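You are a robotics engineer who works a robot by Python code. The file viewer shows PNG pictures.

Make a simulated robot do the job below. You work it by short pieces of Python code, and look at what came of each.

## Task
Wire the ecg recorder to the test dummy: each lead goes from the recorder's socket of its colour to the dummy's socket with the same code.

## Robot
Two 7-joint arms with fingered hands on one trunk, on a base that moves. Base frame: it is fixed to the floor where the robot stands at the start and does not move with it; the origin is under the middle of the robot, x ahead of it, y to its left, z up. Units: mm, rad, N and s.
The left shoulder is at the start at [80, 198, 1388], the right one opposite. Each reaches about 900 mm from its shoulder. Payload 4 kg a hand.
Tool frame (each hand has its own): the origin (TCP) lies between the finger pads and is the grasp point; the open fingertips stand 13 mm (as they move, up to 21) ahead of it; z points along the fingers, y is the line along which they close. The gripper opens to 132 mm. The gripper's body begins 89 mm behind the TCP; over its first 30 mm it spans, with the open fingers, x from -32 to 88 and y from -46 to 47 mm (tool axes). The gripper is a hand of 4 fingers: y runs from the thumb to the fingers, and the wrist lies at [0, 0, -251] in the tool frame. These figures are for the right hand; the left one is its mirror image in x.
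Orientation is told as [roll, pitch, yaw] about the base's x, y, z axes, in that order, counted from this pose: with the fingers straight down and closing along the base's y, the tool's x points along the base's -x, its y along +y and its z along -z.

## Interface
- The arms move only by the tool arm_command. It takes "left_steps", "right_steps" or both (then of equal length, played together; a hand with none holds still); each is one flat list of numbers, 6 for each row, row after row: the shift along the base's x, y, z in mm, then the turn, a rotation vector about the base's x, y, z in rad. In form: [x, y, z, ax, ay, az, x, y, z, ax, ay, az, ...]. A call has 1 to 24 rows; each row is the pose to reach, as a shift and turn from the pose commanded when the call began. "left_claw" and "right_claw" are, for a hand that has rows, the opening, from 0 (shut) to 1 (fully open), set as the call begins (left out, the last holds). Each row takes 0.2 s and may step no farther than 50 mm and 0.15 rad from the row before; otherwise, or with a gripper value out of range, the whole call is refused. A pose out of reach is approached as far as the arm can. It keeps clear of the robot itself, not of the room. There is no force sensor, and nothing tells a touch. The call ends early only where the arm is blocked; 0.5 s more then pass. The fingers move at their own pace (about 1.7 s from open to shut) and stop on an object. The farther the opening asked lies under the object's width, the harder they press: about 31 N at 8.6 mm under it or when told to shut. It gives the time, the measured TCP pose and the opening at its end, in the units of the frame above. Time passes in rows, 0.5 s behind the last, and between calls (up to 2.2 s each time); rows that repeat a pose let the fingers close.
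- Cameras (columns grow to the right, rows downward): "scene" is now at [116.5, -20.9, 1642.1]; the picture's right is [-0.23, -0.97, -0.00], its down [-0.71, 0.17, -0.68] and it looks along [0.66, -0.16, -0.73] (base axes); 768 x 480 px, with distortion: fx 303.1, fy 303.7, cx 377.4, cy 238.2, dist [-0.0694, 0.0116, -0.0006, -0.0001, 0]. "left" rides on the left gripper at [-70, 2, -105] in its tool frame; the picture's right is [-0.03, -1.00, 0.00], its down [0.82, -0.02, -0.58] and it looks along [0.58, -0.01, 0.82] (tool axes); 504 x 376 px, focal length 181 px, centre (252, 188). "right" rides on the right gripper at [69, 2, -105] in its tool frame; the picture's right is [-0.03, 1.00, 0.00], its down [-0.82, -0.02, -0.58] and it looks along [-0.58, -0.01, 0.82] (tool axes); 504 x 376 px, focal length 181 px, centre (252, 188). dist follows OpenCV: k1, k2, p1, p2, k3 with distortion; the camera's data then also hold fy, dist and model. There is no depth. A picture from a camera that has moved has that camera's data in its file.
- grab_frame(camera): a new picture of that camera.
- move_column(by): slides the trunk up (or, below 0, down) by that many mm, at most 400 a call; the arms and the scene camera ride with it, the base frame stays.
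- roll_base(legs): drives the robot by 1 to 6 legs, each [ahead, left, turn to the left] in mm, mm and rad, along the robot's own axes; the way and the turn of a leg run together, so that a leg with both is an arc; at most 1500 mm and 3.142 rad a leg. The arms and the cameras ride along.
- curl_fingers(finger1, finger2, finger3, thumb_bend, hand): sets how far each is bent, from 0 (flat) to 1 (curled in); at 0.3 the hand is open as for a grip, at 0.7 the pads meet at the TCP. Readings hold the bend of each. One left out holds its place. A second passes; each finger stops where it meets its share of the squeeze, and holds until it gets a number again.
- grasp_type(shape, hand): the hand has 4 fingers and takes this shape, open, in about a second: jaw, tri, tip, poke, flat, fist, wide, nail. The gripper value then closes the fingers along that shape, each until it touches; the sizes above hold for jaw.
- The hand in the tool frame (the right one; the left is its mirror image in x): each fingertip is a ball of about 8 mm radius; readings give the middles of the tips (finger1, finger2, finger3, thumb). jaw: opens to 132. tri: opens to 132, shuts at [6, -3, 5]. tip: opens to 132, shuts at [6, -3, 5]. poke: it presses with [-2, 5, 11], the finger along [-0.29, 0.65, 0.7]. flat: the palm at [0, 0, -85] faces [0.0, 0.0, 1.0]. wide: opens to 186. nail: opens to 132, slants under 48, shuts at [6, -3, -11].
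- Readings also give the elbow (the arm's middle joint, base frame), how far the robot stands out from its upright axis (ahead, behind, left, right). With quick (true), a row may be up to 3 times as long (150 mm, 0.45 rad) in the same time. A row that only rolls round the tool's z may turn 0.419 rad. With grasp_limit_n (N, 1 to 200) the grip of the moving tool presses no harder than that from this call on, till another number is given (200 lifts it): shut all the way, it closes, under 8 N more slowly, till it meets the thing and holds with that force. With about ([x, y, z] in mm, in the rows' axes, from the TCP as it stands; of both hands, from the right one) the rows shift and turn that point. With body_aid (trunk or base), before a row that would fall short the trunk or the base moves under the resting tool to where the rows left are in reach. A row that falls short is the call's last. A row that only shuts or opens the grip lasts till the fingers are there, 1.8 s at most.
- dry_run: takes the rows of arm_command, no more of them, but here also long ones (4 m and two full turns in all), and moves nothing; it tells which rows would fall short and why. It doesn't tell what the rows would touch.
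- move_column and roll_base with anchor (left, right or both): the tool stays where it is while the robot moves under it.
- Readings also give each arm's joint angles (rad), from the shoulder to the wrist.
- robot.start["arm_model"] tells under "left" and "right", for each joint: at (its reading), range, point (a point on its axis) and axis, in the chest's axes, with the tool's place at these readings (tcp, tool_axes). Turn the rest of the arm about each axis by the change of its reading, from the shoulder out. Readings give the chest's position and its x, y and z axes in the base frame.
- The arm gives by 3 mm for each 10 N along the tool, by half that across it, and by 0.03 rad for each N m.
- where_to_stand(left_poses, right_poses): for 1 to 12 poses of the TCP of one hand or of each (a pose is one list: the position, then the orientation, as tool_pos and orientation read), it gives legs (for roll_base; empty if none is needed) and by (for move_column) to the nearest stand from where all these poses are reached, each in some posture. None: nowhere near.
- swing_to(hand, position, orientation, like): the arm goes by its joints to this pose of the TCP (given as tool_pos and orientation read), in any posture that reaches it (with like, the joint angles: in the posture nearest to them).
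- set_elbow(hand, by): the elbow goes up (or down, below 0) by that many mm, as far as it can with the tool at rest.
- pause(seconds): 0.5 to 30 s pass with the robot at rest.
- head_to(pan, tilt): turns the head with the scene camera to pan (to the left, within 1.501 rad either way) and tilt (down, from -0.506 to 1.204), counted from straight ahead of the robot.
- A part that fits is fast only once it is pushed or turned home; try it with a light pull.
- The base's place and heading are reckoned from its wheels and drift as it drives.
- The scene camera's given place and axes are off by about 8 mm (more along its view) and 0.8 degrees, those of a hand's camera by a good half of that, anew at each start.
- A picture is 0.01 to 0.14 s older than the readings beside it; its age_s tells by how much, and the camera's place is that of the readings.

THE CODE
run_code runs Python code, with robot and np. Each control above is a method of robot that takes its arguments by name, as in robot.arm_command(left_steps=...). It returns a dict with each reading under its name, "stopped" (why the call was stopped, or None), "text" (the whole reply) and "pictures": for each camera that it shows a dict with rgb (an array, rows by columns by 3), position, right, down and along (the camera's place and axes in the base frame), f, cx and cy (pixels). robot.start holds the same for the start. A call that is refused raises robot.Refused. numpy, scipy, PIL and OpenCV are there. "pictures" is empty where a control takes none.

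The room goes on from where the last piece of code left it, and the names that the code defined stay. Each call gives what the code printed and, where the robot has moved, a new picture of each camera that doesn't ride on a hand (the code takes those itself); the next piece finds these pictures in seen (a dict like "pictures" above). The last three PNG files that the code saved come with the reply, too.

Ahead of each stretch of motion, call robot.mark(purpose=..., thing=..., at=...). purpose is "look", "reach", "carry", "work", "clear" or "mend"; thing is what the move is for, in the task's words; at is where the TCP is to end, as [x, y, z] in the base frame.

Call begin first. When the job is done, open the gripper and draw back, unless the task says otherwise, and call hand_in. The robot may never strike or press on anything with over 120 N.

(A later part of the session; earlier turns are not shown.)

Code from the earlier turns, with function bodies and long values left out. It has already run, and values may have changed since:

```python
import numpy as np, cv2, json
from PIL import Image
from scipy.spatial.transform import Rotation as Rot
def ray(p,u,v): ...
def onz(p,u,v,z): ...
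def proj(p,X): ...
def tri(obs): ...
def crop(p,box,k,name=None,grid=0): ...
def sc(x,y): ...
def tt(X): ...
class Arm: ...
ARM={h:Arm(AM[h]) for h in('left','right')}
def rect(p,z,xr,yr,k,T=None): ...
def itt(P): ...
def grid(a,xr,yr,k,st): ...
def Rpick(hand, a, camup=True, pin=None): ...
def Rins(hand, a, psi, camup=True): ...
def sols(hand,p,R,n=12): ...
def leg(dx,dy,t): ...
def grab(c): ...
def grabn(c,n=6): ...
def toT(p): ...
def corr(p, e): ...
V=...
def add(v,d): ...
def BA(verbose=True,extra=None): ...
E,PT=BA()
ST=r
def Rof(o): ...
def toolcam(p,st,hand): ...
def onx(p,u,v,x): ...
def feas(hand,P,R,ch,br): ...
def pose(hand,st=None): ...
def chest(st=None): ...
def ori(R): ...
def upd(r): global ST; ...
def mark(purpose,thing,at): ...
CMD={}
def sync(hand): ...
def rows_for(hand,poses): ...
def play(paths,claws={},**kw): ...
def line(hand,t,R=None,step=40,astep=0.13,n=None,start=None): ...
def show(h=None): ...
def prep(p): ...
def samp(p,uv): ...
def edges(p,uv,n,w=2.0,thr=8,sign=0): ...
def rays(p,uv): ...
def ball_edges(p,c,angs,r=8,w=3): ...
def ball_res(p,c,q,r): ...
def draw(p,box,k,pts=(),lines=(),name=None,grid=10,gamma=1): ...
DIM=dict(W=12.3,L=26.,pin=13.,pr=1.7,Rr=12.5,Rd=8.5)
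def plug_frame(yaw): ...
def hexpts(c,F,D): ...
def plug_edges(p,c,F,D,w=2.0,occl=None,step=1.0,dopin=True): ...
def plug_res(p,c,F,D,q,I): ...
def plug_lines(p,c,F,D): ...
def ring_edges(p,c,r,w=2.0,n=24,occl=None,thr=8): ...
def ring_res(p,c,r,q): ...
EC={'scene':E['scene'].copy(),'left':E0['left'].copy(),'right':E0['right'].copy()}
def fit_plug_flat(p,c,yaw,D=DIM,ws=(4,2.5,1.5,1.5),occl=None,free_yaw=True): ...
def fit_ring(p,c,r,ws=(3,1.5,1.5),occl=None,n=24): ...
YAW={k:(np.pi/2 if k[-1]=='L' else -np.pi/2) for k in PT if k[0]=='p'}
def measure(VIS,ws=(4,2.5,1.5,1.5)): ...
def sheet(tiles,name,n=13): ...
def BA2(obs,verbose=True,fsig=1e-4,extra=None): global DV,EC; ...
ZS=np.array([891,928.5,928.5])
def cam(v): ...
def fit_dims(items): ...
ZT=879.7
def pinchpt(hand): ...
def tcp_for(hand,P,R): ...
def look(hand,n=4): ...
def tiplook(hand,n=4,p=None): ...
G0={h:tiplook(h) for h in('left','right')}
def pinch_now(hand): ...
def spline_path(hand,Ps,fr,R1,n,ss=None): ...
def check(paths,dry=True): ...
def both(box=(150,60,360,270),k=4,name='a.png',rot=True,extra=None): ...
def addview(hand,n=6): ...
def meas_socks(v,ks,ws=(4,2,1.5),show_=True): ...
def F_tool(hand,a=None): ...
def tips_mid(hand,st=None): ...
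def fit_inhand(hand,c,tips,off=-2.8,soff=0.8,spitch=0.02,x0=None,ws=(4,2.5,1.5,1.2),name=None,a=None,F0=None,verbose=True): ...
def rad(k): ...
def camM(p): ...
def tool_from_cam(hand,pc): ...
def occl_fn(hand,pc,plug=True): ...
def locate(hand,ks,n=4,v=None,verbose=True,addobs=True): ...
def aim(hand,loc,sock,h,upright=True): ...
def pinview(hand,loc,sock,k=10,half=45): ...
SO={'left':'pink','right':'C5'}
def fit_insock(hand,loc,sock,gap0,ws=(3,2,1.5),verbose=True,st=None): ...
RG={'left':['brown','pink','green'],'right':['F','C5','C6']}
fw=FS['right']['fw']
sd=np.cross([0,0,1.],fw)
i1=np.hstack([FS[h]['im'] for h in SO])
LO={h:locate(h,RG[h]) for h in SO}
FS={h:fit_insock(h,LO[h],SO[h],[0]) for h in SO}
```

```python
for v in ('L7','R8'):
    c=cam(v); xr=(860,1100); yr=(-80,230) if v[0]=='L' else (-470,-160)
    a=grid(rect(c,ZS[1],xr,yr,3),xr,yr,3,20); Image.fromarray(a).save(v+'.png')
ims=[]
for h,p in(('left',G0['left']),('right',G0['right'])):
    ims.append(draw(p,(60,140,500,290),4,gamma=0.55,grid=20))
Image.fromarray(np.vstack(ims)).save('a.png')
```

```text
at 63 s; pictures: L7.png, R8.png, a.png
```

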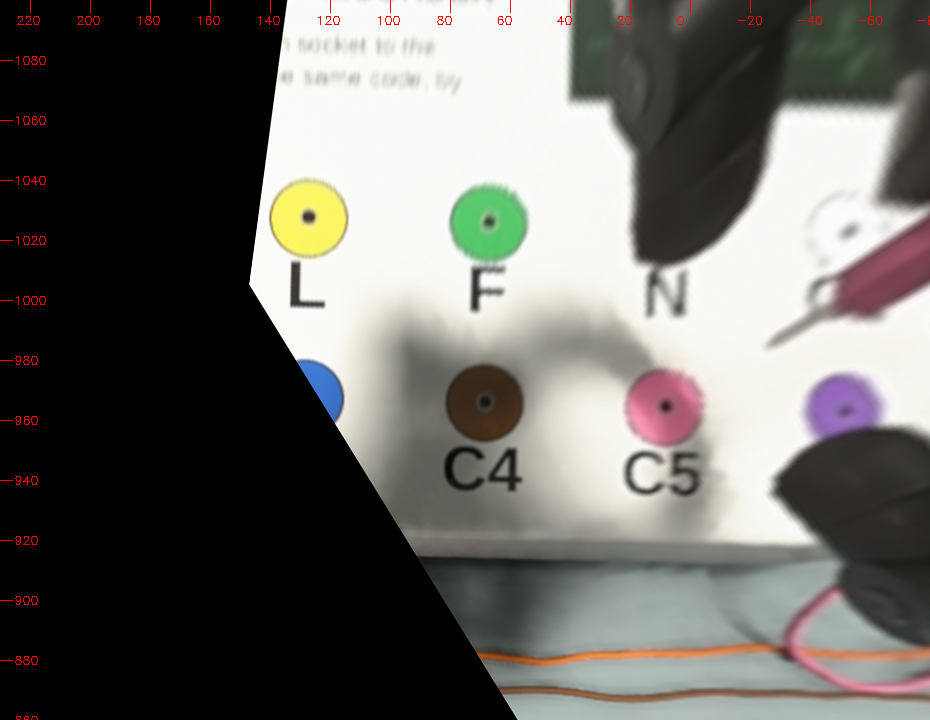

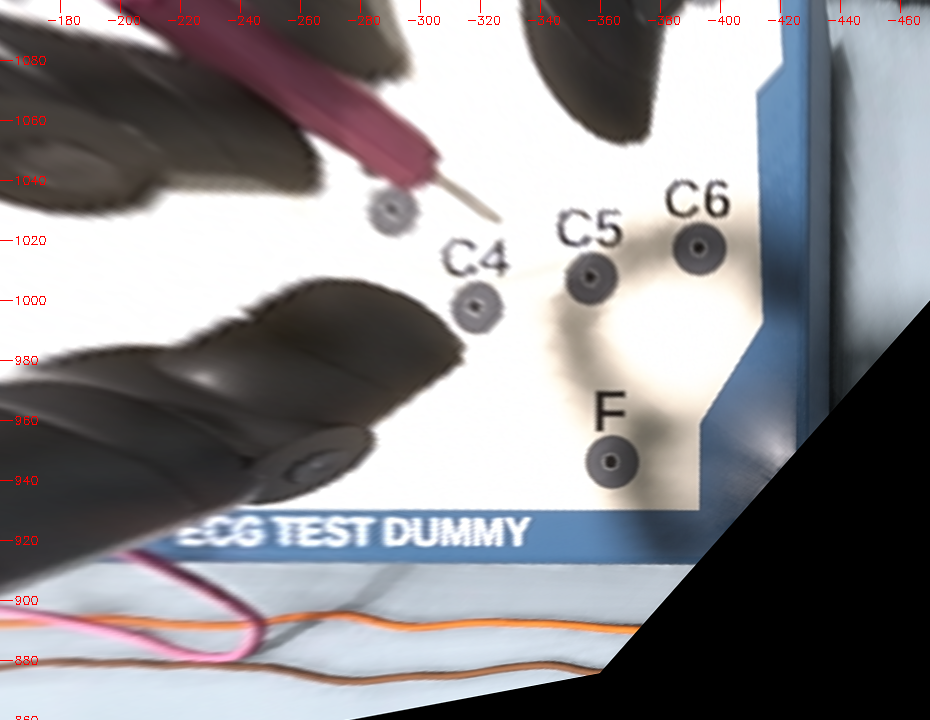

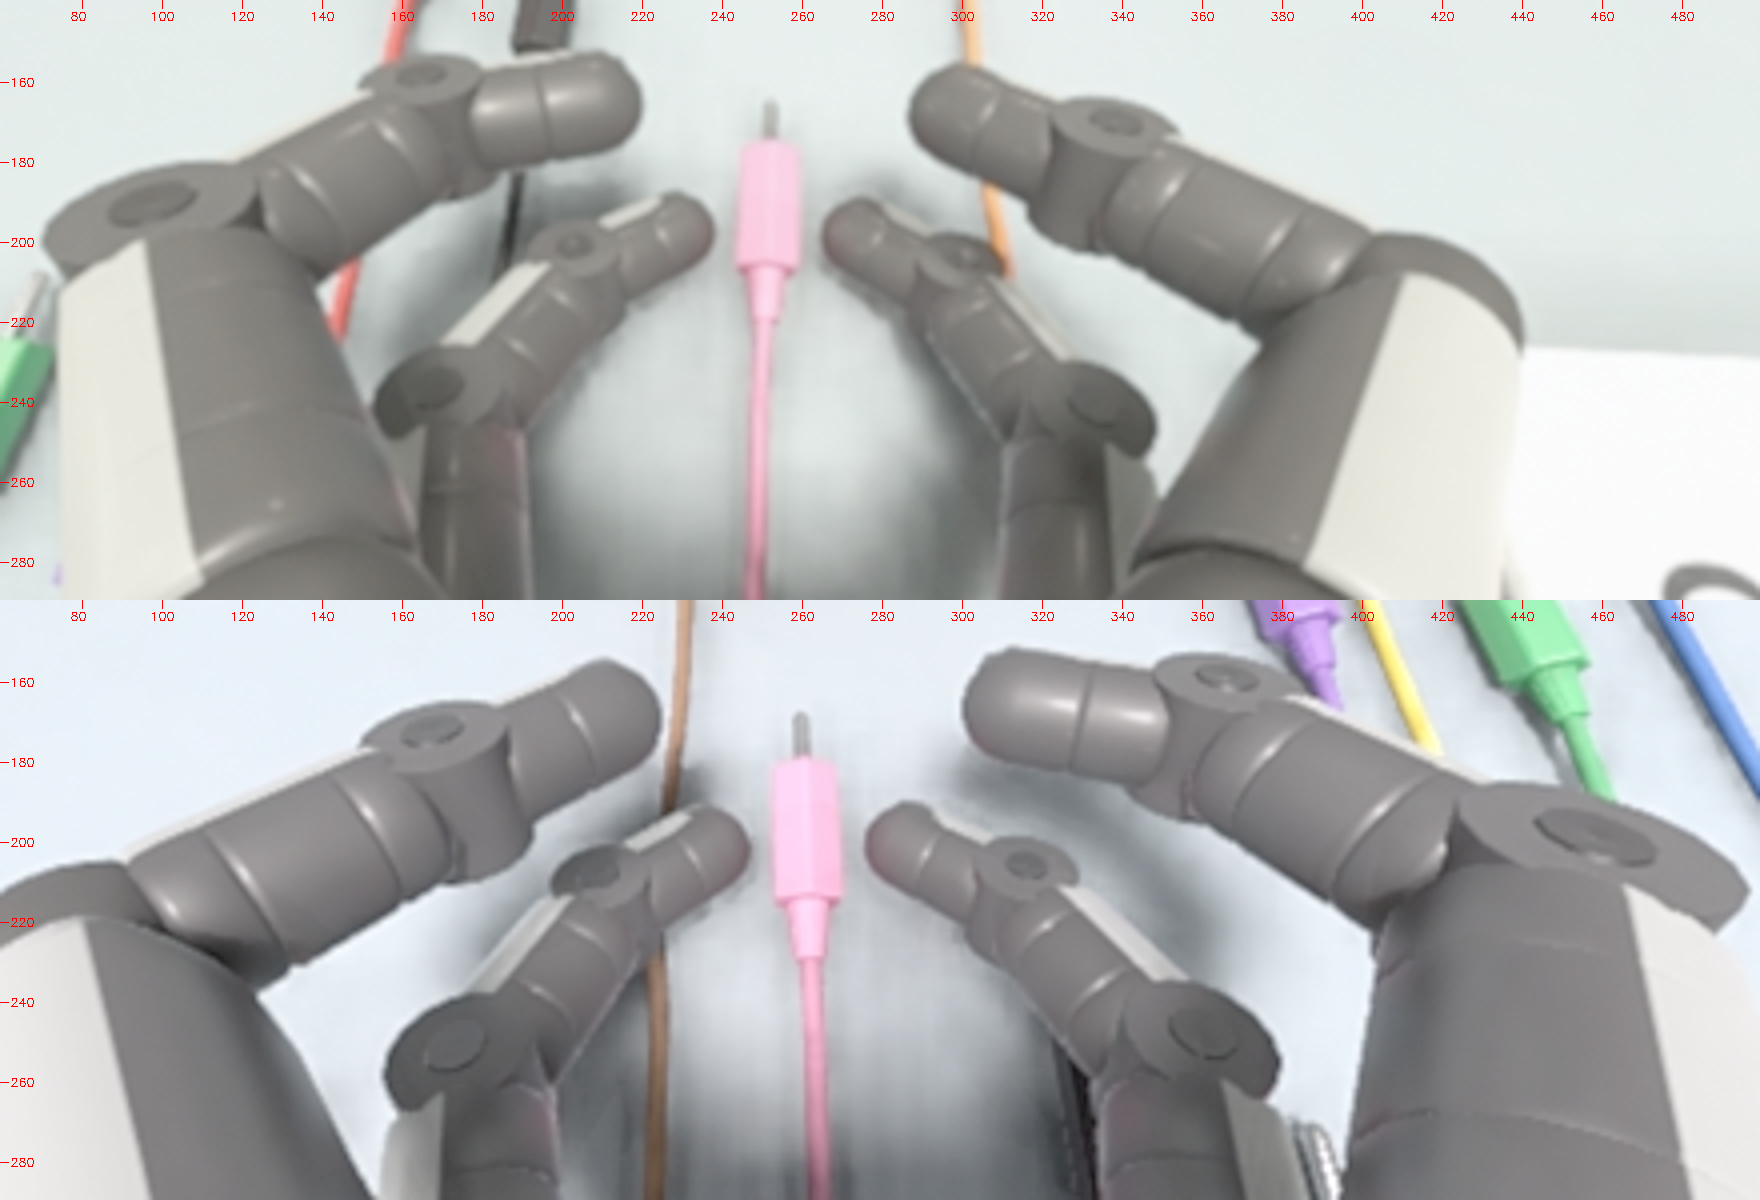

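```python
c=G0['right']
for nm,uv,x in[('f3 PIP',(173,250),-7),('f3 PIP out',(155.5,258),-7),('f3 DIP',(207,207),-9),('f3 DIP out',(197,211),-9),('f2 PIP',(360,248),-7),('f2 out',(379.5,255),-7),('f2 DIP',(315.5,205.5),-9),('f1 DIP',(366,159),27),('f1 PIP',(458,199),29),('f1 out',(496,212),29),('th DIP',(168,172),27),('th DIP out',(150,176),27)]: print(nm,onx(c,*uv,x))
c=G0['left']
for nm,uv,x in[('f3 PIP',(334,240),7),('f3 PIP out',(349,246),7),('f3 DIP',(301,203.5),9),('th DIP',(338,170),-27),('th PIP',(405,222),-18),('th out',(440,222),-18)]: print(nm,onx(c,*uv,x))
print(PT['p_brownL'],PT['p_brownR'],PT['p_orangeL'],PT['p_orangeR'])
best=None
for v in V:
    if V[v][0]=='left' and v not in('L1','L3'):
        c=cam(v); uv=proj(c,[[1090,200,ZS[1]],[1090,80,ZS[1]]]); print(v,uv.round().tolist(),end='; ')
c=cam('L5'); xr=(1050,1130); yr=(40,230)
Image.fromarray(np.vstack([rect(cam(v),ZS[1],xr,yr,5) for v in('L5','L6','L7')])).save('a.png')
```

```text
f3 PIP [ -7.   -44.15 -42.72]
f3 PIP out [ -7.   -50.77 -46.86]
f3 DIP [ -9.   -34.83  -9.91]
f3 DIP out [ -9.   -40.29 -13.43]
f2 PIP [ -7.    43.95 -43.51]
f2 out [ -7.    50.77 -47.36]
f2 DIP [ -9.    33.03 -10.73]
f1 DIP [ 27.    47.38 -19.95]
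f1 PIP [ 29.    58.52 -52.29]
f1 out [ 29.    63.59 -58.32]
th DIP [ 27.   -42.19 -27.49]
th DIP out [ 27.   -48.72 -30.52]
f3 PIP [  7.   -44.21 -43.38]
f3 PIP out [  7.   -50.69 -47.04]
f3 DIP [  9.   -33.88 -11.05]
th DIP [-27.   -42.   -27.91]
th PIP [-18.   -62.27 -53.97]
th out [-18.   -77.24 -53.45]
[857.21 159.44 885.92] [ 853.37 -585.18  885.92] [879.75 357.21 885.92] [ 874.86 -385.75  885.92]
L5 [[449.0, 277.0], [501.0, 408.0]]; L6 [[640.0, 283.0], [916.0, 632.0]]; L7 [[751.0, -2.0], [408.0, 148.0]]; L9 [[802.0, 35.0], [414.0, 170.0]]; L11 [[822.0, 41.0], [416.0, 174.0]]; L13 [[833.0, 45.0], [417.0, 177.0]]; L15 [[863.0, 64.0], [420.0, 187.0]]; L17 [[808.0, 14.0], [414.0, 162.0]]; L19 [[825.0, 18.0], [415.0, 165.0]]; L21 [[847.0, 25.0], [418.0, 170.0]]; L23 [[847.0, 27.0], [418.0, 170.0]]; L25 [[835.0, 22.0], [417.0, 168.0]];
at 63 s; pictures: a.png
```

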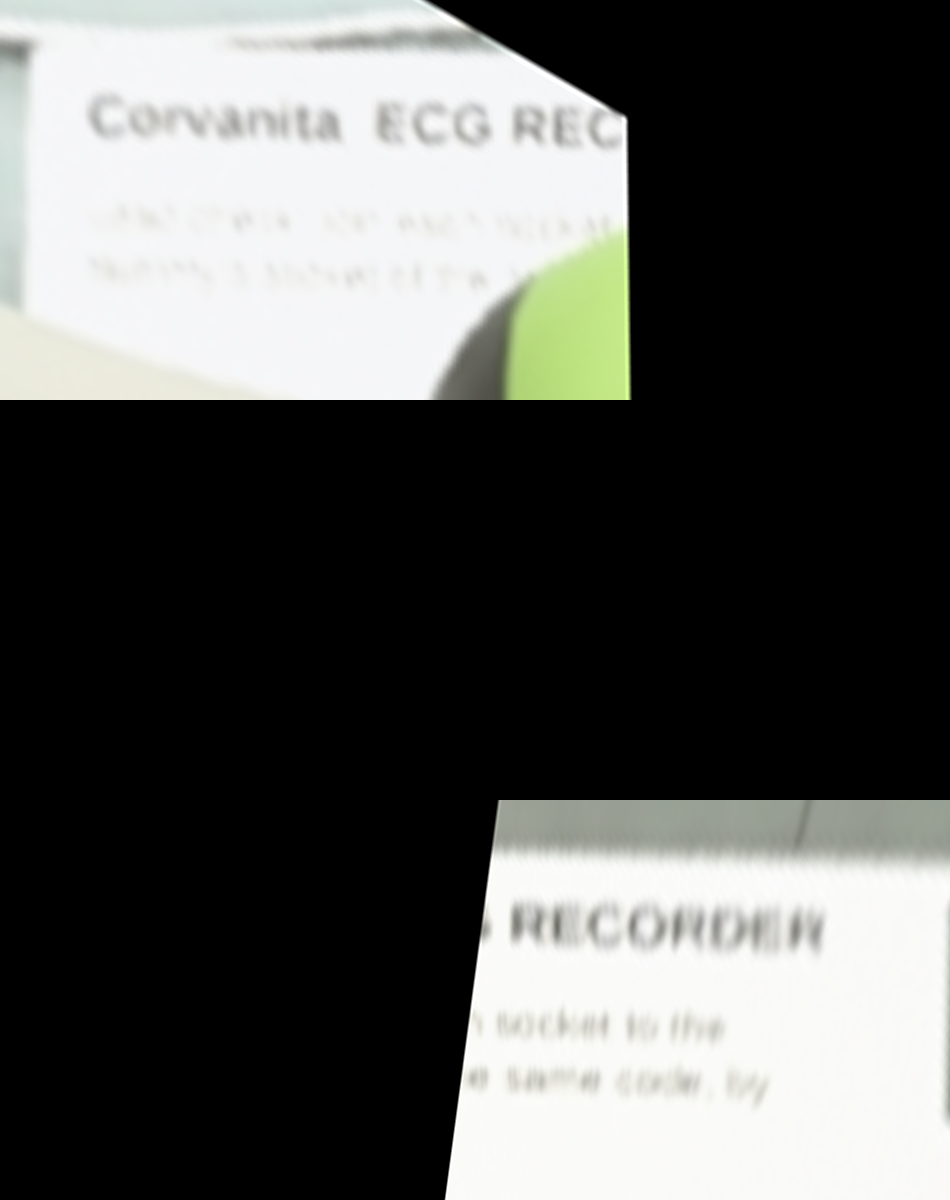

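```python
xr=(620,900)
yr=(90,400); a=grid(rect(cam('L3'),ZT+3,xr,yr,3),xr,yr,3,20)
yr=(-660,-350); b=grid(rect(cam('R1'),ZT+3,xr,yr,3),xr,yr,3,20)
Image.fromarray(np.hstack([a,b])).save('a.png')
for k in PT:
    if k[0]=='p': print(k,PT[k][:2])
cl,cr=LO['left']['cam'],LO['right']['cam']
Image.fromarray(np.hstack([cv2.resize(c['rgb'][::-1,::-1],(958,714),interpolation=cv2.INTER_CUBIC) for c in(cl,cr)])).save('b.png')
```

```text
p_blackL [779.37 310.26]
p_blackR [ 782.49 -432.65]
p_blueL [646.01 167.51]
p_blueR [ 642.03 -575.86]
p_brownL [857.21 159.44]
p_brownR [ 853.37 -585.18]
p_greenL [692.68 218.29]
p_greenR [ 677.93 -525.11]
p_orangeL [879.75 357.21]
p_orangeR [ 874.86 -385.75]
p_pinkL [831.97 261.62]
p_pinkR [ 828.46 -482.2 ]
p_purpleL [726.34 205.62]
p_purpleR [ 721.99 -538.27]
p_redL [745.81 337.72]
p_redR [ 751.25 -405.09]
p_whiteL [1171.98  270.46]
p_whiteR [1180.45 -473.77]
p_yellowL [705.31 131.06]
p_yellowR [ 701.4 -613.2]
at 63 s; pictures: a.png, b.png
```

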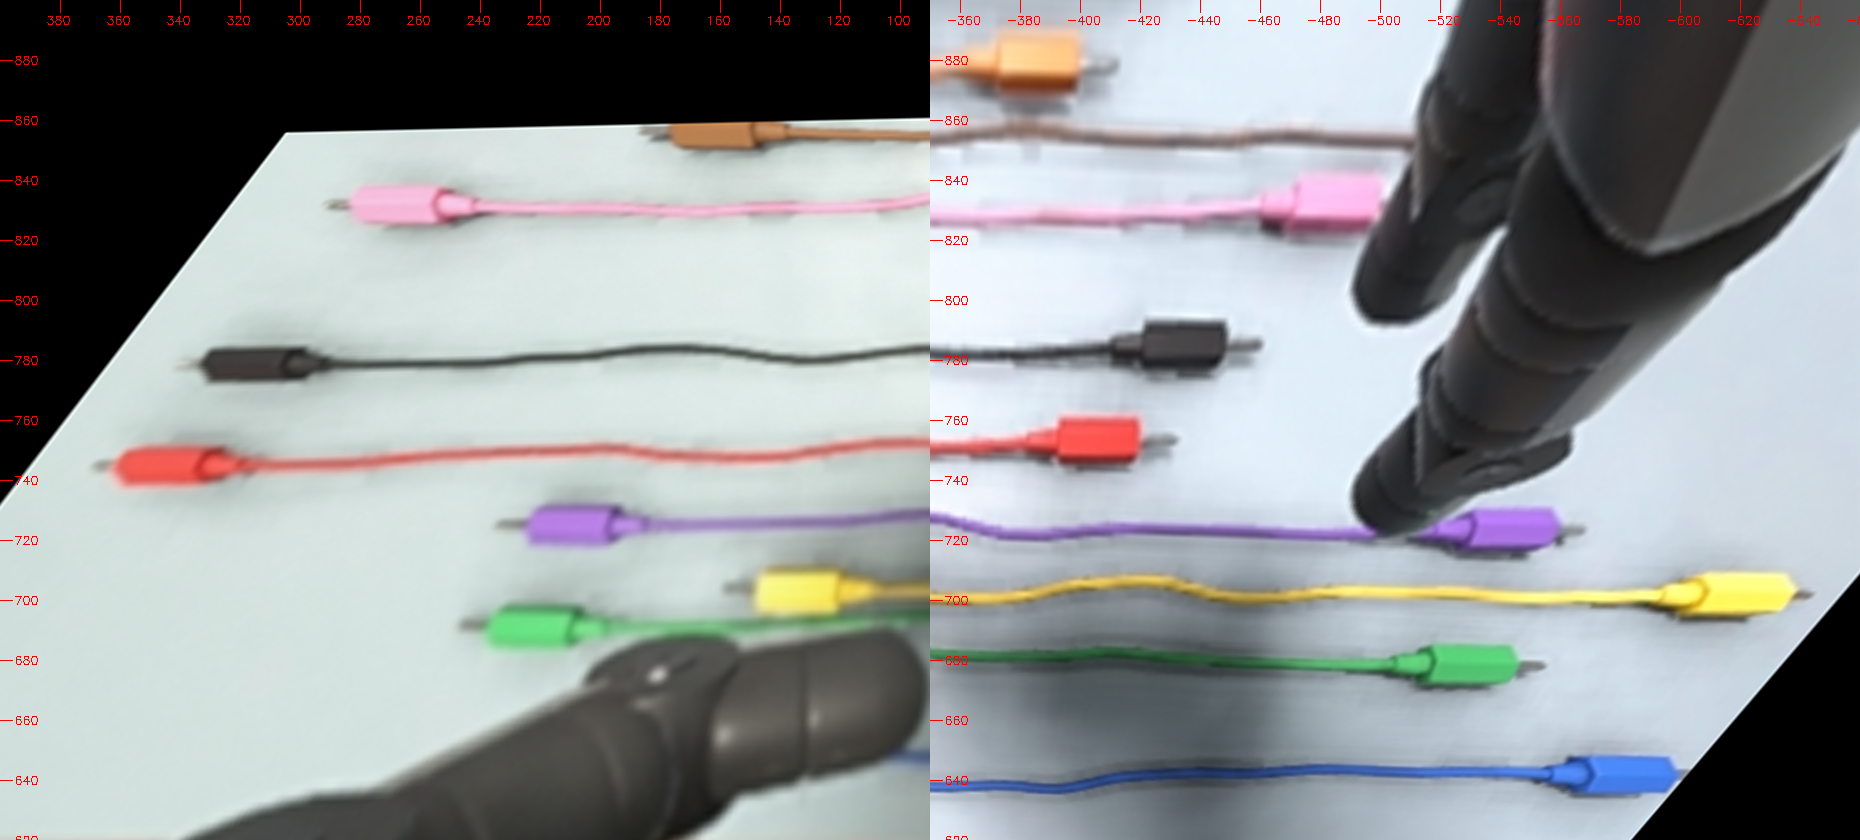

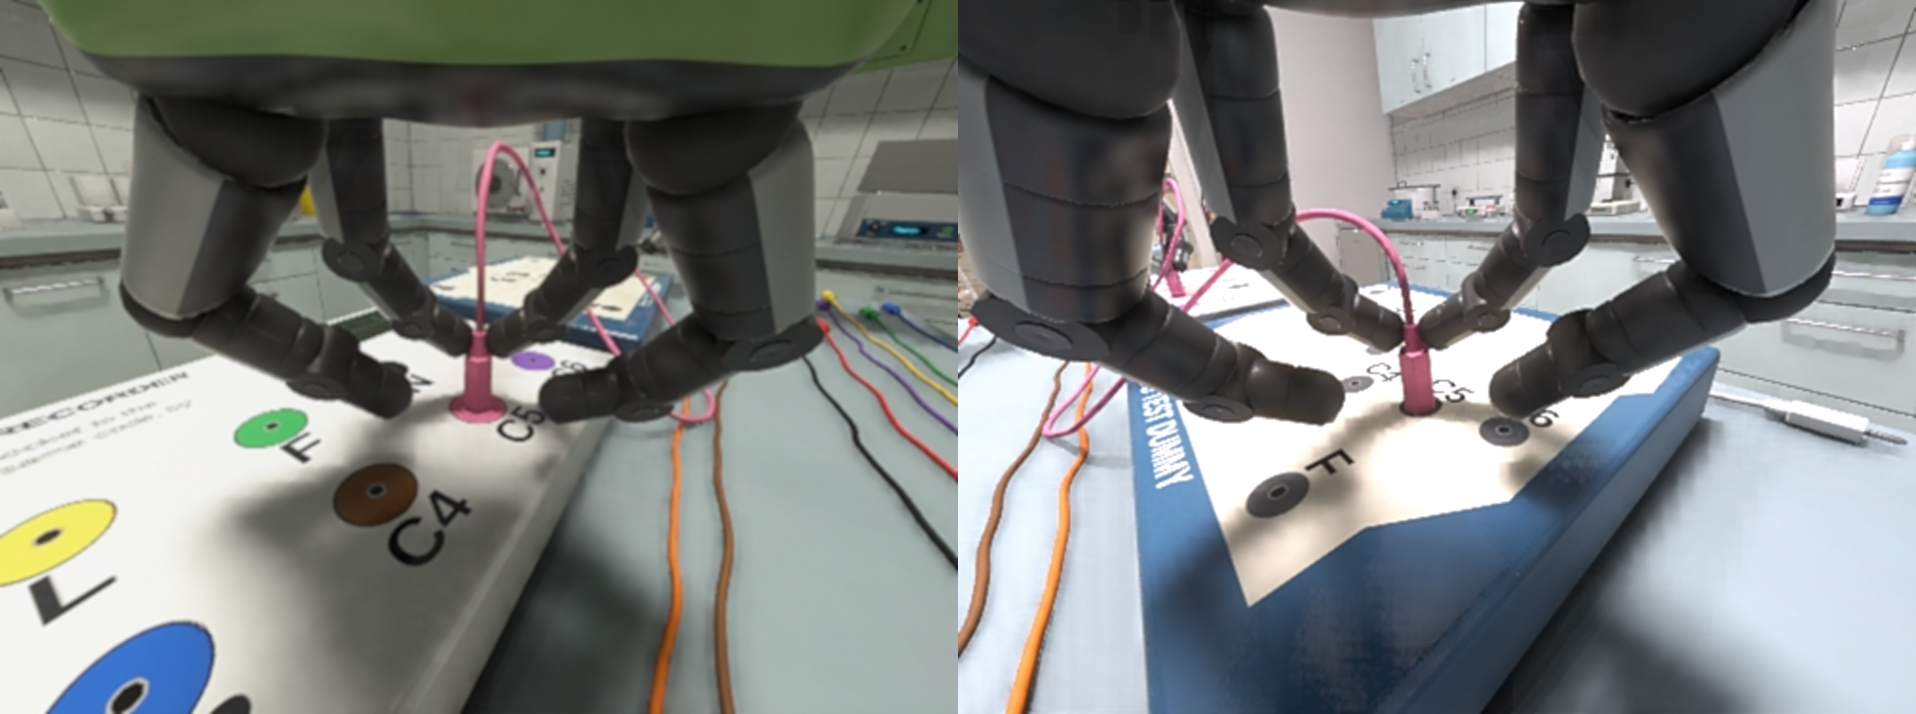

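```python
ZT=880.3
def hand_spheres(hand):
    S_=[]
    def chain(x,pts):
        for (a,b) in zip(pts,pts[1:]):
            for s in np.linspace(0,1,4): S_.append((x,)+tuple(np.array(a)*(1-s)+np.array(b)*s))
    for sg in(1,-1): chain(-18,[(sg*17.5,5,8),(sg*34,-11,9),(sg*44,-43,10.5),(sg*30,-88,12)])
    chain(18,[(27.5,-10.5,8),(47,-20,9),(58,-52,11),(32,-90,12)]); chain(18,[(-28,-11,8),(-42,-27.5,9),(-61,-55,12),(-32,-90,12)])
    for z in(-105,-125):
        for x in(-15,15):
            for y in(-26,0,26): S_.append((x,y,z,21))
    S_+=[(72,2,-108,19),(50,0,-125,12)]
    for z in(-160,-190,-220): S_.append((0,0,z,36))
    S_.append((0,0,-251,55)); S_=np.array(S_,float)
    if hand=='left': S_[:,0]*=-1
    return S_
HS={h:hand_spheres(h) for h in('left','right')}
BOX=[(np.array([918,-93,800.]),np.array([1118,226,925.4])),(np.array([912,-427,800.]),np.array([1148,-127,925.4]))]
DONE=['pink','C5']
def clearance(hand,t,R,skip=()):
    P=t+HS[hand][:,:3]@R.T; r=HS[hand][:,3]; out={'table':(P[:,2]-r-ZT).min()}
    out['box']=min((np.linalg.norm(np.maximum(np.maximum(lo-P,P-hi),0),axis=1)-r).min() for lo,hi in BOX)
    d=[99]
    for k in DONE:
        if k in skip: continue
        S_=PT['s_'+k]; dr=np.maximum(np.linalg.norm(P[:,:2]-S_[:2],axis=1)-6.5,0); dz=np.maximum(P[:,2]-S_[2]-25,0); d.append((np.hypot(dr,dz)-r).min())
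    out['plugs']=min(d); return out
def clear_path(paths,skip=()):
    for h,p in paths.items():
        cs=[clearance(h,t,R,skip) for t,R in p]; print(h,{k:'%.0f@%d'%(min(c[k] for c in cs),np.argmin([c[k] for c in cs])) for k in cs[0]})
    if len(paths)==2:
        d=99999
        for (t1,R1_),(t2,R2_) in zip(paths['left'],paths['right']):
            A=t1+HS['left'][:,:3]@R1_.T;B=t2+HS['right'][:,:3]@R2_.T
            d=min(d,(np.linalg.norm(A[:,None]-B[None],axis=2)-HS['left'][:,3][:,None]-HS['right'][:,3][None]).min())
        print('hands apart %.0f'%d)
def heading(hand):
    z=CMD[hand][1][:,2]; psi=np.arctan2(z[1],z[0]); return np.array([np.cos(psi),np.sin(psi),0])
AP={}
def grasp_pose(hand,k,a,back=4.5,z=889.5,dx=0,c=None,yaw=None):
    e=plug_frame(YAW[k] if yaw is None else yaw)[:,0]; R=Rpick(hand,a,pin=e); P=(PT[k] if c is None else c)-back*e; P[2]=z; P[0]+=dx
    return P,R
def to_pick(col,a,back={'left':4.5,'right':4.5},hover=24,n=24,hands=('left','right'),zt=1020):
    paths={}
    for h in hands:
        k='p_'+col+h[0].upper(); AP[h]=a[h] if isinstance(a,dict) else a; P,R=grasp_pose(h,k,AP[h],back[h]); P0=pinch_now(h); fw=heading(h)
        w1=P0-fw*35+[0,0,30]; w3=P+[0,0,85]; w2=(w1+w3)/2; w2[2]=zt; w2[0]=min(w2[0],860)
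        paths[h]=spline_path(h,[w1,w2,w3,P+[0,0,hover]],[0.04,0.5,0.95,1],R,n,ss=[0.13,0.48,0.83,1])
    return paths
paths=to_pick('purple',np.radians(55)); check(paths); clear_path(paths)
```

```text
left 24 max step 21 0.104 ik worst 0.4 q5-7 min [-0.12 -2.53 -2.18] max [ 1.07 -1.84 -1.95]
right 24 max step 23 0.109 ik worst 0.4 q5-7 min [-0.42 -2.24 -2.69] max [ 1.04 -1.74 -2.21]
wrist gap 336.1547882093563
every row is in reach
left fingertips at the last pose, as now bent (base frame): [[728.0, 50.0, 952.0], [744.0, 40.0, 913.0], [762.0, 35.0, 913.0], [782.0, 37.0, 952.0]]
right fingertips at the last pose, as now bent (base frame): [[558.0, -682.0, 951.0], [575.0, -676.0, 914.0], [594.0, -681.0, 913.0], [613.0, -693.0, 952.0]]
left {'table': '25@23', 'box': '32@0', 'plugs': '15@0'}
right {'table': '25@23', 'box': '31@0', 'plugs': '14@0'}
hands apart 226
at 63 s; pictures: scene
```

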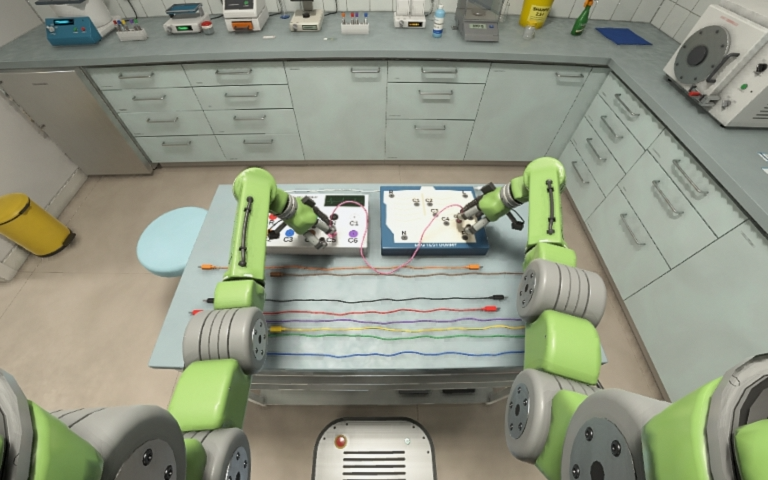

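```python
def curl(h,b): return upd(robot.curl_fingers(finger2=b,finger3=b,hand=h))
def hover_look(col,hands=('left','right'),name='a.png',ws=(4,2.5,1.5,1.5)):
    ims=[];out={}
    for h in hands:
        k='p_'+col+h[0].upper(); v=addview(h,4); c=cam(v)
        # anchor the camera on the commanded pose and the reading together
        t,R=tool_from_cam(h,c); t2,_=pose(h); sh=(t2+CMD[h][0]+t)/3-t; c=dict(c,position=c['position']+sh)
        f=fit_plug_flat(c,PT[k],YAW[k],ws=ws); out[h]=(f[0],f[1],(t+sh)-CMD[h][0])
        print(h,k,'shift',f[0]-PT[k],'yaw %.1f res %.2f n %d'%(np.degrees(f[1]),f[2],len(f[3])),'bias',out[h][2])
        ims.append(draw(c,(165,130,345,290),5,[(f[3],(255,0,0))],plug_lines(c,f[0],plug_frame(f[1]),DIM),grid=20))
    Image.fromarray(np.hstack(ims)).save(name); return out
def scene(box=(190,150,590,380),k=4,name='b.png'):
    global SX
    SX=corr(toT(grabn('scene',4)),EC['scene']); crop(SX,box,k,name,20)
mark('clear','plugs of the pink lead',CMD['left'][0])
for h in('left','right'): curl(h,0.65)
mark('reach','plugs of the purple lead',paths['left'][-1][0])
play(paths); show()
HV=hover_look('purple'); scene()
```

```text
STOPPED stopped in row 19 (right hand): the arm was blocked; the commanded pose is now the measured one
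OFF left [17.09 -8.37 79.99] [-0.2  -0.05  0.06]
OFF right [20.59  7.43 80.89] [ 0.2  -0.07 -0.09]
time_s: 70.8
left_tool_pos: [769.0, 30.4, 1011.1]
left_orientation: [-0.059, -0.758, 1.45]
left_grip_width: 40.3
left_shape: fingers
left_bend: [0.62, 0.65, 0.65, 0.4]
left_fingertips: [[-17.9, 27.1, -11.5], [18.1, 17.3, 6.3], [17.8, -16.2, 5.1], [-17.6, -27.7, -11.0]]
left_joint angles: [-0.195, -0.719, 1.471, 1.08, 0.159, -2.457, -2.155]
left_elbow: [456.1, -14.3, 1152.7]
right_tool_pos: [607.1, -683.0, 1012.0]
right_orientation: [-0.08, 0.755, 1.2]
right_grip_width: 41.5
right_shape: fingers
right_bend: [0.62, 0.65, 0.65, 0.4]
right_fingertips: [[18.5, 27.8, -10.1], [-18.3, 15.7, 5.1], [-17.8, -15.7, 4.9], [17.8, -29.5, -10.8]]
right_joint angles: [0.166, -0.717, 1.482, 1.068, -0.066, -2.044, -2.651]
right_elbow: [370.5, -399.0, 1152.3]
left joints allow a turn about the tool's z of: [0.873, -5.061]
right joints allow a turn about the tool's z of: [5.585, -0.349]
trunk travel left (down, up): [-783.0, 57.0]
robot x, y, heading: [302.3, -175.7, -0.227]
stands out: [488.0, 275.0, 327.0, 447.0]
chest position: [305.5, -176.3, 1373.4]
chest axes: [[0.974, -0.2265, -0.0014], [0.2265, 0.974, 0.0002], [0.0013, -0.0005, 1.0]]
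head pan, tilt: [0.0, 0.949]
stopped in row 19 (right hand): the arm was blocked; the commanded pose is now the measured one
left t [ 743.43  198.97 1011.1 ] err [17.09 -8.37 79.99] [-199.67  -48.77   56.1 ] q [-0.195, -0.719, 1.471, 1.08, 0.159, -2.457, -2.155] 
   w 40.3 [0.62, 0.65, 0.65, 0.4] [[-17.9, 27.1, -11.5], [18.1, 17.3, 6.3], [17.8, -16.2, 5.1], [-17.6, -27.7, -11.0]]
right t [ 742.58 -532.57 1012.  ] err [20.59  7.43 80.89] [200.39 -67.53 -87.64] q [0.166, -0.717, 1.482, 1.068, -0.066, -2.044, -2.651] 
   w 41.5 [0.62, 0.65, 0.65, 0.4] [[18.5, 27.8, -10.1], [-18.3, 15.7, 5.1], [-17.8, -15.7, 4.9], [17.8, -29.5, -10.8]]
left p_purpleL shift [-5.24 -0.48  0.  ] yaw 88.7 res 0.47 n 37 bias [11.05 -5.47 52.96]
right p_purpleR shift [-2.07  1.58  0.  ] yaw -78.8 res 0.27 n 21 bias [13.12  4.91 53.87]
at 71 s; pictures: scene, a.png, b.png
```

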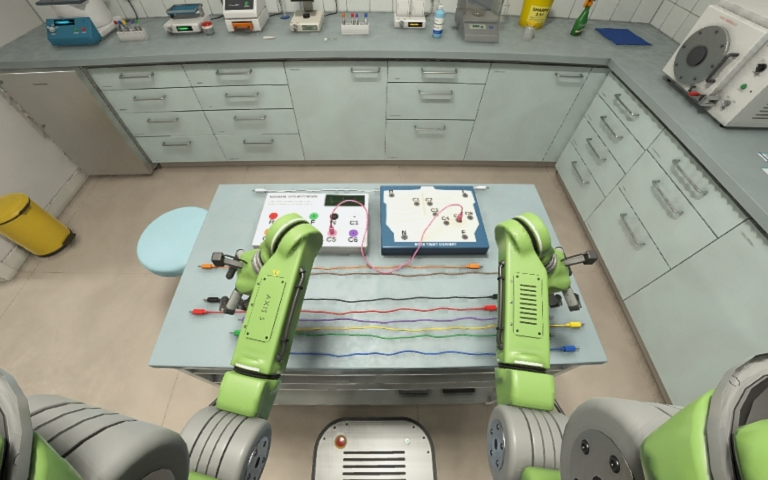

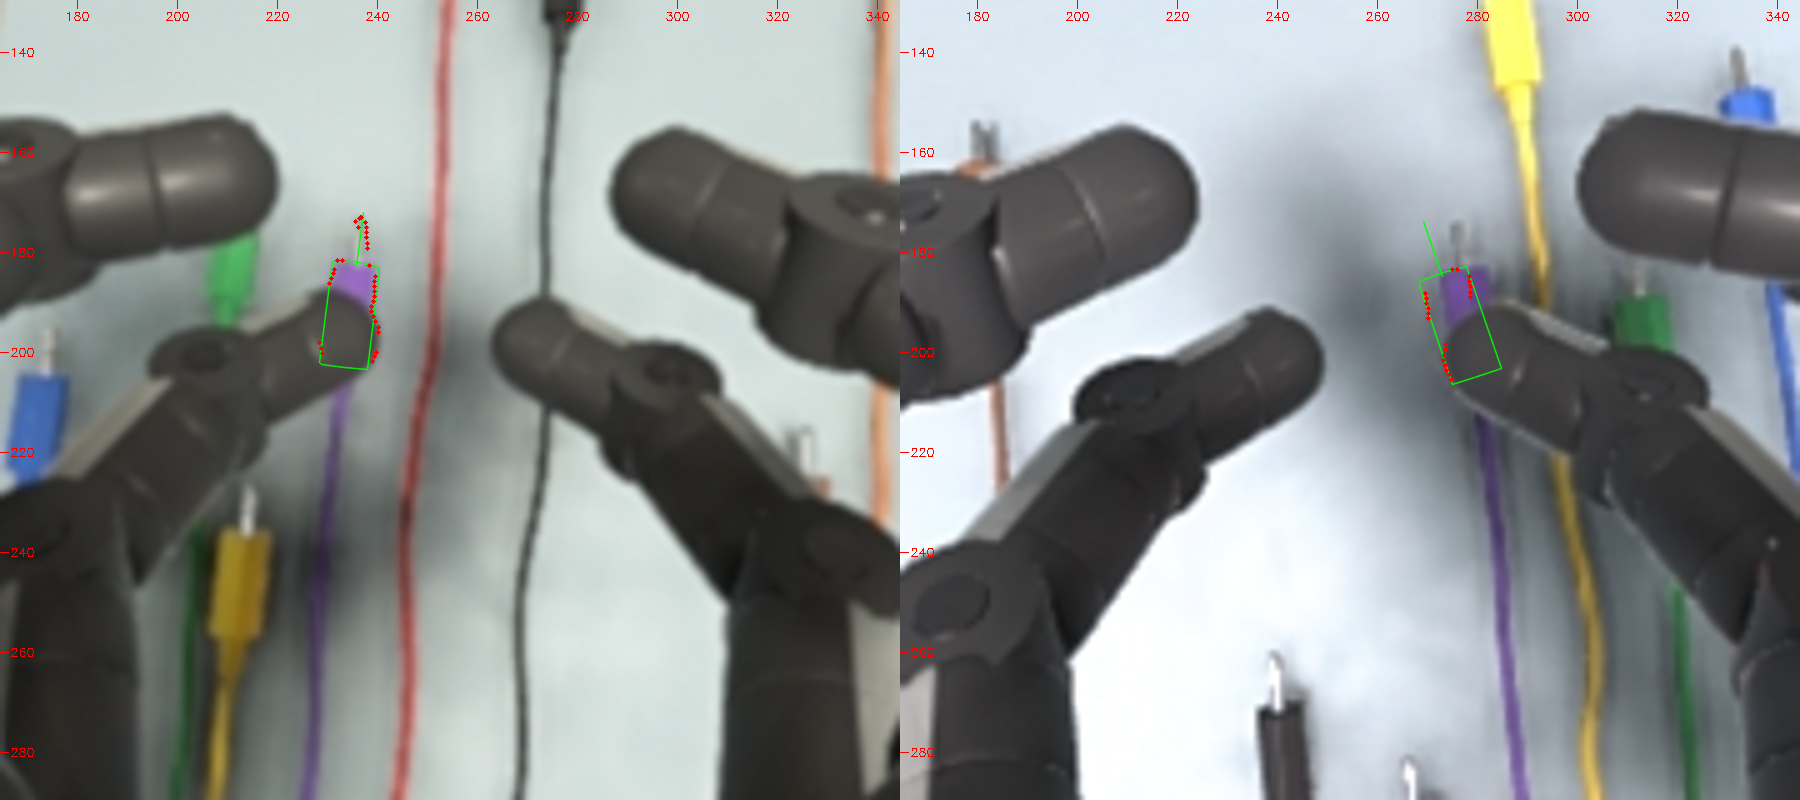

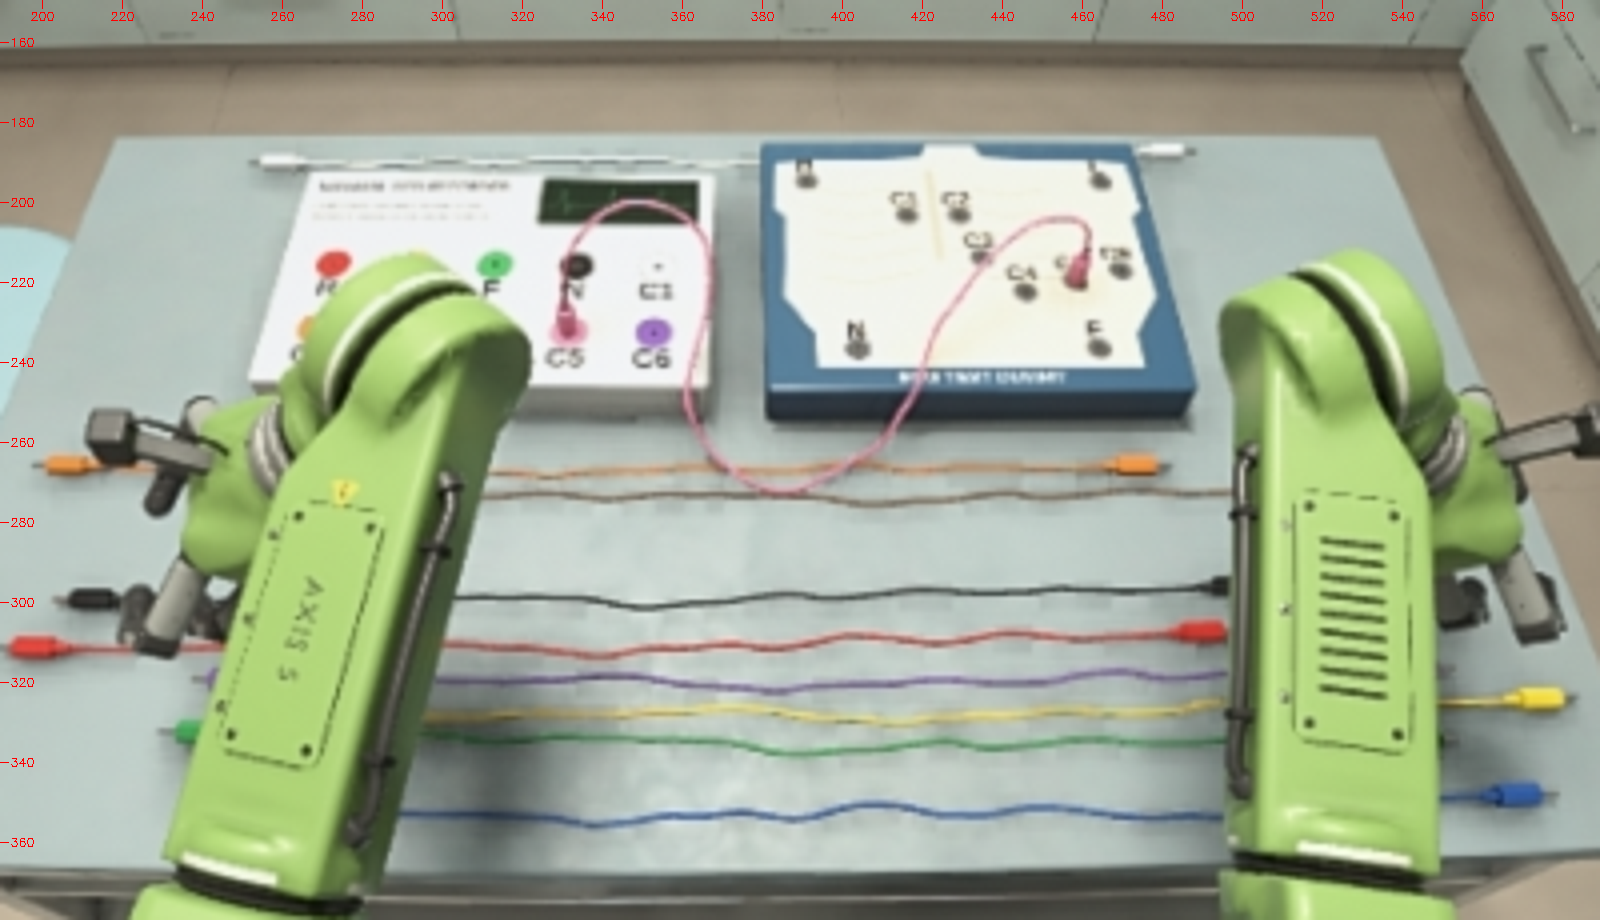

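```python
for h in('left','right'): sync(h)
c,Rc=chest()
def family(h,t,R,q0,j2s):
    A=ARM[h]; out=[]
    for j2 in j2s:
        rg=A.rng.copy(); A.rng=rg.copy(); A.rng[1]=[j2-0.001,j2+0.001]; q=np.array(q0,float); q[1]=j2
        q,ep,er=A.ik(Rc.T@(t-c),Rc.T@R,q,it=150,margin=0); A.rng=rg
        _,_,Ps,_=A.fk(q,True); print('  ',q,'err %.1f'%(ep+300*er),'J3pt',Ps[2].round(),'elbow',(Rc@Ps[3]+c).round())
print('now'); family('right',*CMD['right'],ST['right_joint angles'],[-0.717,-0.55,-0.4,-0.25])
for k in('purple','yellow','blue'):
    P,R=grasp_pose('right','p_'+k+'R',np.radians(55)); print(k); family('right',tcp_for('right',P,R),R,ST['right_joint angles'],[-0.75,-0.55,-0.4,-0.25])
q=np.array([0.323,0.356,0.96,0.244,1.033,-1.698,-2.288])
for i,(t,R) in enumerate(paths['right']):
    q,ep,er=ARM['right'].ik(Rc.T@(t-c),Rc.T@R,q,margin=0)
    if i>12: print(i+1,t,q)
d=robot.dry_run(right_steps=rows_for('right',[paths['right'][-1]])); print({k:v for k,v in d.items() if k!='pictures'})
```

```text
now
   [ 0.16 -0.72  1.51  1.03 -0.07 -2.04 -2.65] err 0.2 J3pt [ -30. -179. -127.] elbow [ 448. -308. 1154.]
   [ 0.16 -0.55  1.19  1.3  -0.   -2.17 -2.65] err 0.3 J3pt [  -8. -183. -143.] elbow [ 455. -309. 1117.]
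   [ 0.16 -0.4   0.92  1.51  0.05 -2.28 -2.65] err 0.3 J3pt [  14. -186. -155.] elbow [ 463. -311. 1091.]
   [ 0.16 -0.25  0.65  1.7   0.1  -2.37 -2.64] err 0.2 J3pt [  38. -190. -163.] elbow [ 471. -312. 1071.]
purple
   [ 0.1  -0.75  1.39  0.77 -0.47 -1.67 -2.56] err 0.1 J3pt [ -35. -186. -123.] elbow [ 428. -304. 1137.]
   [ 0.1  -0.55  0.9   1.22 -0.39 -1.8  -2.65] err 0.1 J3pt [  -9. -189. -143.] elbow [ 418. -303. 1085.]
   [ 0.1  -0.4   0.59  1.46 -0.36 -1.86 -2.68] err 0.0 J3pt [  14. -191. -155.] elbow [ 416. -303. 1061.]
   [ 0.1  -0.25  0.3   1.66 -0.34 -1.91 -2.7 ] err 0.0 J3pt [  37. -193. -163.] elbow [ 416. -303. 1045.]
yellow
   [ 0.35 -0.75  1.35  0.82 -0.57 -1.41 -2.82] err 0.1 J3pt [ -29. -158. -123.] elbow [ 423. -306. 1132.]
   [ 0.35 -0.55  0.88  1.25 -0.48 -1.53 -2.91] err 0.0 J3pt [  -4. -167. -143.] elbow [ 415. -303. 1083.]
   [ 0.35 -0.4   0.57  1.49 -0.44 -1.59 -2.95] err 0.0 J3pt [  17. -175. -155.] elbow [ 413. -302. 1060.]
   [ 0.35 -0.25  0.28  1.68 -0.41 -1.64 -2.98] err 0.0 J3pt [  40. -183. -163.] elbow [ 413. -302. 1044.]
blue
   [ 0.29 -0.75  0.82  1.51 -0.47 -1.59 -2.85] err 0.3 J3pt [ -31. -164. -123.] elbow [ 350. -283. 1085.]
   [ 0.29 -0.55  0.45  1.76 -0.42 -1.66 -2.89] err 0.0 J3pt [  -5. -172. -143.] elbow [ 348. -282. 1060.]
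   [ 0.29 -0.4   0.17  1.93 -0.4  -1.69 -2.91] err 0.0 J3pt [  16. -178. -155.] elbow [ 348. -282. 1047.]
   [ 0.29 -0.25 -0.12  2.09 -0.4  -1.7  -2.92] err 0.0 J3pt [  39. -185. -163.] elbow [ 348. -282. 1041.]
14 [ 803.4  -499.44 1026.91] [ 0.21 -0.43  1.62  0.7   0.33 -2.21 -2.43]
15 [ 783.14 -510.14 1023.62] [ 0.2  -0.54  1.61  0.8   0.21 -2.17 -2.5 ]
16 [ 763.77 -520.21 1019.  ] [ 0.18 -0.64  1.59  0.9   0.08 -2.11 -2.57]
17 [ 746.6  -528.99 1013.23] [ 0.17 -0.72  1.56  0.98 -0.03 -2.04 -2.63]
18 [ 732.94 -535.85 1006.49] [ 0.16 -0.78  1.53  1.03 -0.14 -1.97 -2.67]
19 [ 724.1  -540.13  998.99] [ 0.15 -0.82  1.49  1.06 -0.22 -1.92 -2.69]
20 [ 721.39 -541.2   990.94] [ 0.13 -0.83  1.46  1.06 -0.28 -1.88 -2.69]
21 [ 721.61 -540.76  980.15] [ 0.12 -0.81  1.43  1.04 -0.32 -1.85 -2.68]
22 [ 721.81 -540.37  965.77] [ 0.11 -0.8   1.4   1.01 -0.36 -1.82 -2.66]
23 [ 721.94 -540.1   949.01] [ 0.1  -0.77  1.35  0.98 -0.4  -1.79 -2.64]
24 [ 721.99 -540.    931.11] [ 0.1  -0.74  1.31  0.95 -0.42 -1.75 -2.62]
{'stopped': None, 'text': 'every row is in reach\nright fingertips at the last pose, as now bent (base frame): [[557.0, -681.0, 951.0], [571.0, -676.0, 913.0], [602.0, -683.0, 913.0], [613.0, -693.0, 952.0]]', 'every row is in reach': '', 'right fingertips at the last pose, as now bent (base frame)': [[557.0, -681.0, 951.0], [571.0, -676.0, 913.0], [602.0, -683.0, 913.0], [613.0, -693.0, 952.0]]}
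at 71 s; pictures: scene
```

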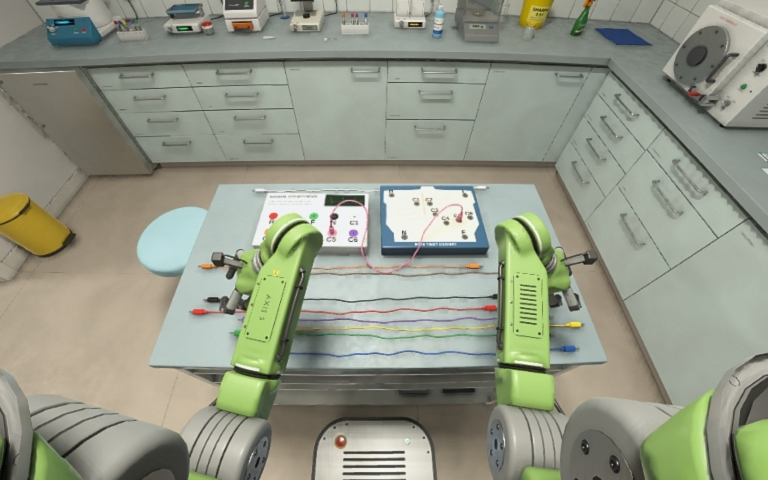

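```python
def check(paths,dry=False):
    c,Rc=chest(); ok=True
    for h,p in paths.items():
        full=[CMD[h]]+p; ds=[np.linalg.norm(b[0]-a[0]) for a,b in zip(full,full[1:])]; da=[Rot.from_matrix(b[1]@a[1].T).magnitude() for a,b in zip(full,full[1:])]
        q=np.array(ST[h+'_joint angles']); worst=0; qs=[]; J=[]; el=[]
        for t,R in p:
            q,ep,er=ARM[h].ik(Rc.T@(t-c),Rc.T@R,q,margin=0.0); worst=max(worst,ep+300*er); qs.append(q); Ps=ARM[h].fk(q,True)[2]; J.append(Ps[2]); el.append(Ps[3][2]+c[2])
        qs=np.array(qs); J=np.array(J); dang=np.minimum(-12-J[:,0],(200-np.abs(J[:,1]))*2); i=dang.argmax()
        print(h,len(p),'step %.0f %.3f'%(max(ds),max(da)),'ik %.1f'%worst,'qmin',qs.min(0),'qmax',qs.max(0),'end',qs[-1],'| trunk risk %.0f row %d'%(dang[i],i+1),J[i].round(),'elbow z %.0f'%min(el))
        ok&=max(ds)<49 and max(da)<0.148 and worst<3 and dang[i]<10
    if dry:
        n=max(len(p) for p in paths.values())
        if n<=24: print(robot.dry_run(**{h+'_steps':rows_for(h,list(p)+[p[-1]]*(n-len(p))) for h,p in paths.items()})['text'].split('\n')[0])
    return ok
mark('mend','right plug of the purple lead',CMD['right'][0])
upd(robot.set_elbow(hand='right',by=-70)); print(ST['right_joint angles'])
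for h in('left','right'): sync(h)
paths={}
for h in('left','right'):
    P,R=grasp_pose(h,'p_purple'+h[0].upper(),AP[h]); paths[h]=spline_path(h,[P+[0,0,70],P+[0,0,24]],[0.8,1],R,5)
print(check(paths)); clear_path(paths)
mark('reach','plugs of the purple lead',paths['left'][-1][0])
play(paths); show()
HV=hover_look('purple')
```

```text
[0.168, -0.717, 1.482, 1.068, -0.065, -2.044, -2.655]
left 5 step 20 0.087 ik 0.0 qmin [-0.28 -0.73  1.23  0.98 -0.13 -2.41 -2.18] qmax [-0.23 -0.65  1.41  1.09  0.06 -2.25 -2.15] end [-0.28 -0.65  1.23  0.98 -0.13 -2.25 -2.15] | trunk risk -47 row 1 [ -31.  223. -125.] elbow z 1119
right 5 step 20 0.094 ik 0.0 qmin [ 0.1  -0.78  1.25  1.01 -0.41 -1.96 -2.69] qmax [ 0.14 -0.72  1.43  1.11 -0.19 -1.77 -2.63] end [ 0.1  -0.72  1.25  1.01 -0.41 -1.77 -2.63] | trunk risk 27 row 2 [ -39. -182. -119.] elbow z 1120
False
left {'table': '25@4', 'box': '129@4', 'plugs': '99@0'}
right {'table': '25@4', 'box': '148@4', 'plugs': '99@0'}
hands apart 226
STOPPED stopped in row 2 (right hand): the arm was blocked; the commanded pose is now the measured one
OFF left [14.9  -7.74 79.19] [-0.19 -0.05  0.06]
OFF right [20.63  4.98 81.09] [ 0.19 -0.07 -0.08]
time_s: 72.8
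left_tool_pos: [767.0, 31.5, 1010.3]
left_orientation: [-0.058, -0.765, 1.45]
left_grip_width: 40.3
left_shape: fingers
left_bend: [0.62, 0.65, 0.65, 0.4]
left_fingertips: [[-17.9, 27.1, -11.5], [18.1, 17.3, 6.3], [17.8, -16.2, 5.1], [-17.6, -27.7, -11.0]]
left_joint angles: [-0.199, -0.721, 1.47, 1.08, 0.152, -2.457, -2.154]
left_elbow: [453.3, -14.2, 1150.2]
right_tool_pos: [606.6, -685.4, 1012.2]
right_orientation: [-0.089, 0.76, 1.199]
right_grip_width: 41.5
right_shape: fingers
right_bend: [0.62, 0.65, 0.65, 0.4]
right_fingertips: [[18.5, 27.8, -10.1], [-18.3, 15.7, 5.1], [-17.8, -15.7, 4.9], [17.8, -29.5, -10.8]]
right_joint angles: [0.168, -0.716, 1.48, 1.072, -0.075, -2.035, -2.658]
right_elbow: [366.2, -400.3, 1150.2]
left joints allow a turn about the tool's z of: [0.873, -5.061]
right joints allow a turn about the tool's z of: [5.585, -0.349]
trunk travel left (down, up): [-783.0, 57.0]
robot x, y, heading: [302.3, -175.7, -0.227]
stands out: [488.0, 275.0, 327.0, 449.0]
chest position: [305.5, -176.2, 1373.2]
chest axes: [[0.974, -0.2265, -0.0013], [0.2265, 0.974, 0.0002], [0.0012, -0.0005, 1.0]]
head pan, tilt: [0.0, 0.949]
stopped in row 2 (right hand): the arm was blocked; the commanded pose is now the measured one
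left t [ 741.24  199.61 1010.3 ] err [14.9  -7.74 79.19] [-192.73  -47.6    56.75] q [-0.199, -0.721, 1.47, 1.08, 0.152, -2.457, -2.154] 
   w 40.3 [0.62, 0.65, 0.65, 0.4] [[-17.9, 27.1, -11.5], [18.1, 17.3, 6.3], [17.8, -16.2, 5.1], [-17.6, -27.7, -11.0]]
right t [ 742.63 -535.02 1012.2 ] err [20.63  4.98 81.09] [194.9  -72.96 -81.7 ] q [0.168, -0.716, 1.48, 1.072, -0.075, -2.035, -2.658] 
   w 41.5 [0.62, 0.65, 0.65, 0.4] [[18.5, 27.8, -10.1], [-18.3, 15.7, 5.1], [-17.8, -15.7, 4.9], [17.8, -29.5, -10.8]]
left p_purpleL shift [-7.6 -0.4  0. ] yaw -12.7 res 0.21 n 18 bias [10.54 -5.06 52.63]
right p_purpleR shift [-3.37  2.02  0.  ] yaw -94.7 res 0.45 n 45 bias [14.05  3.86 54.28]
at 73 s; pictures: scene, a.png
```

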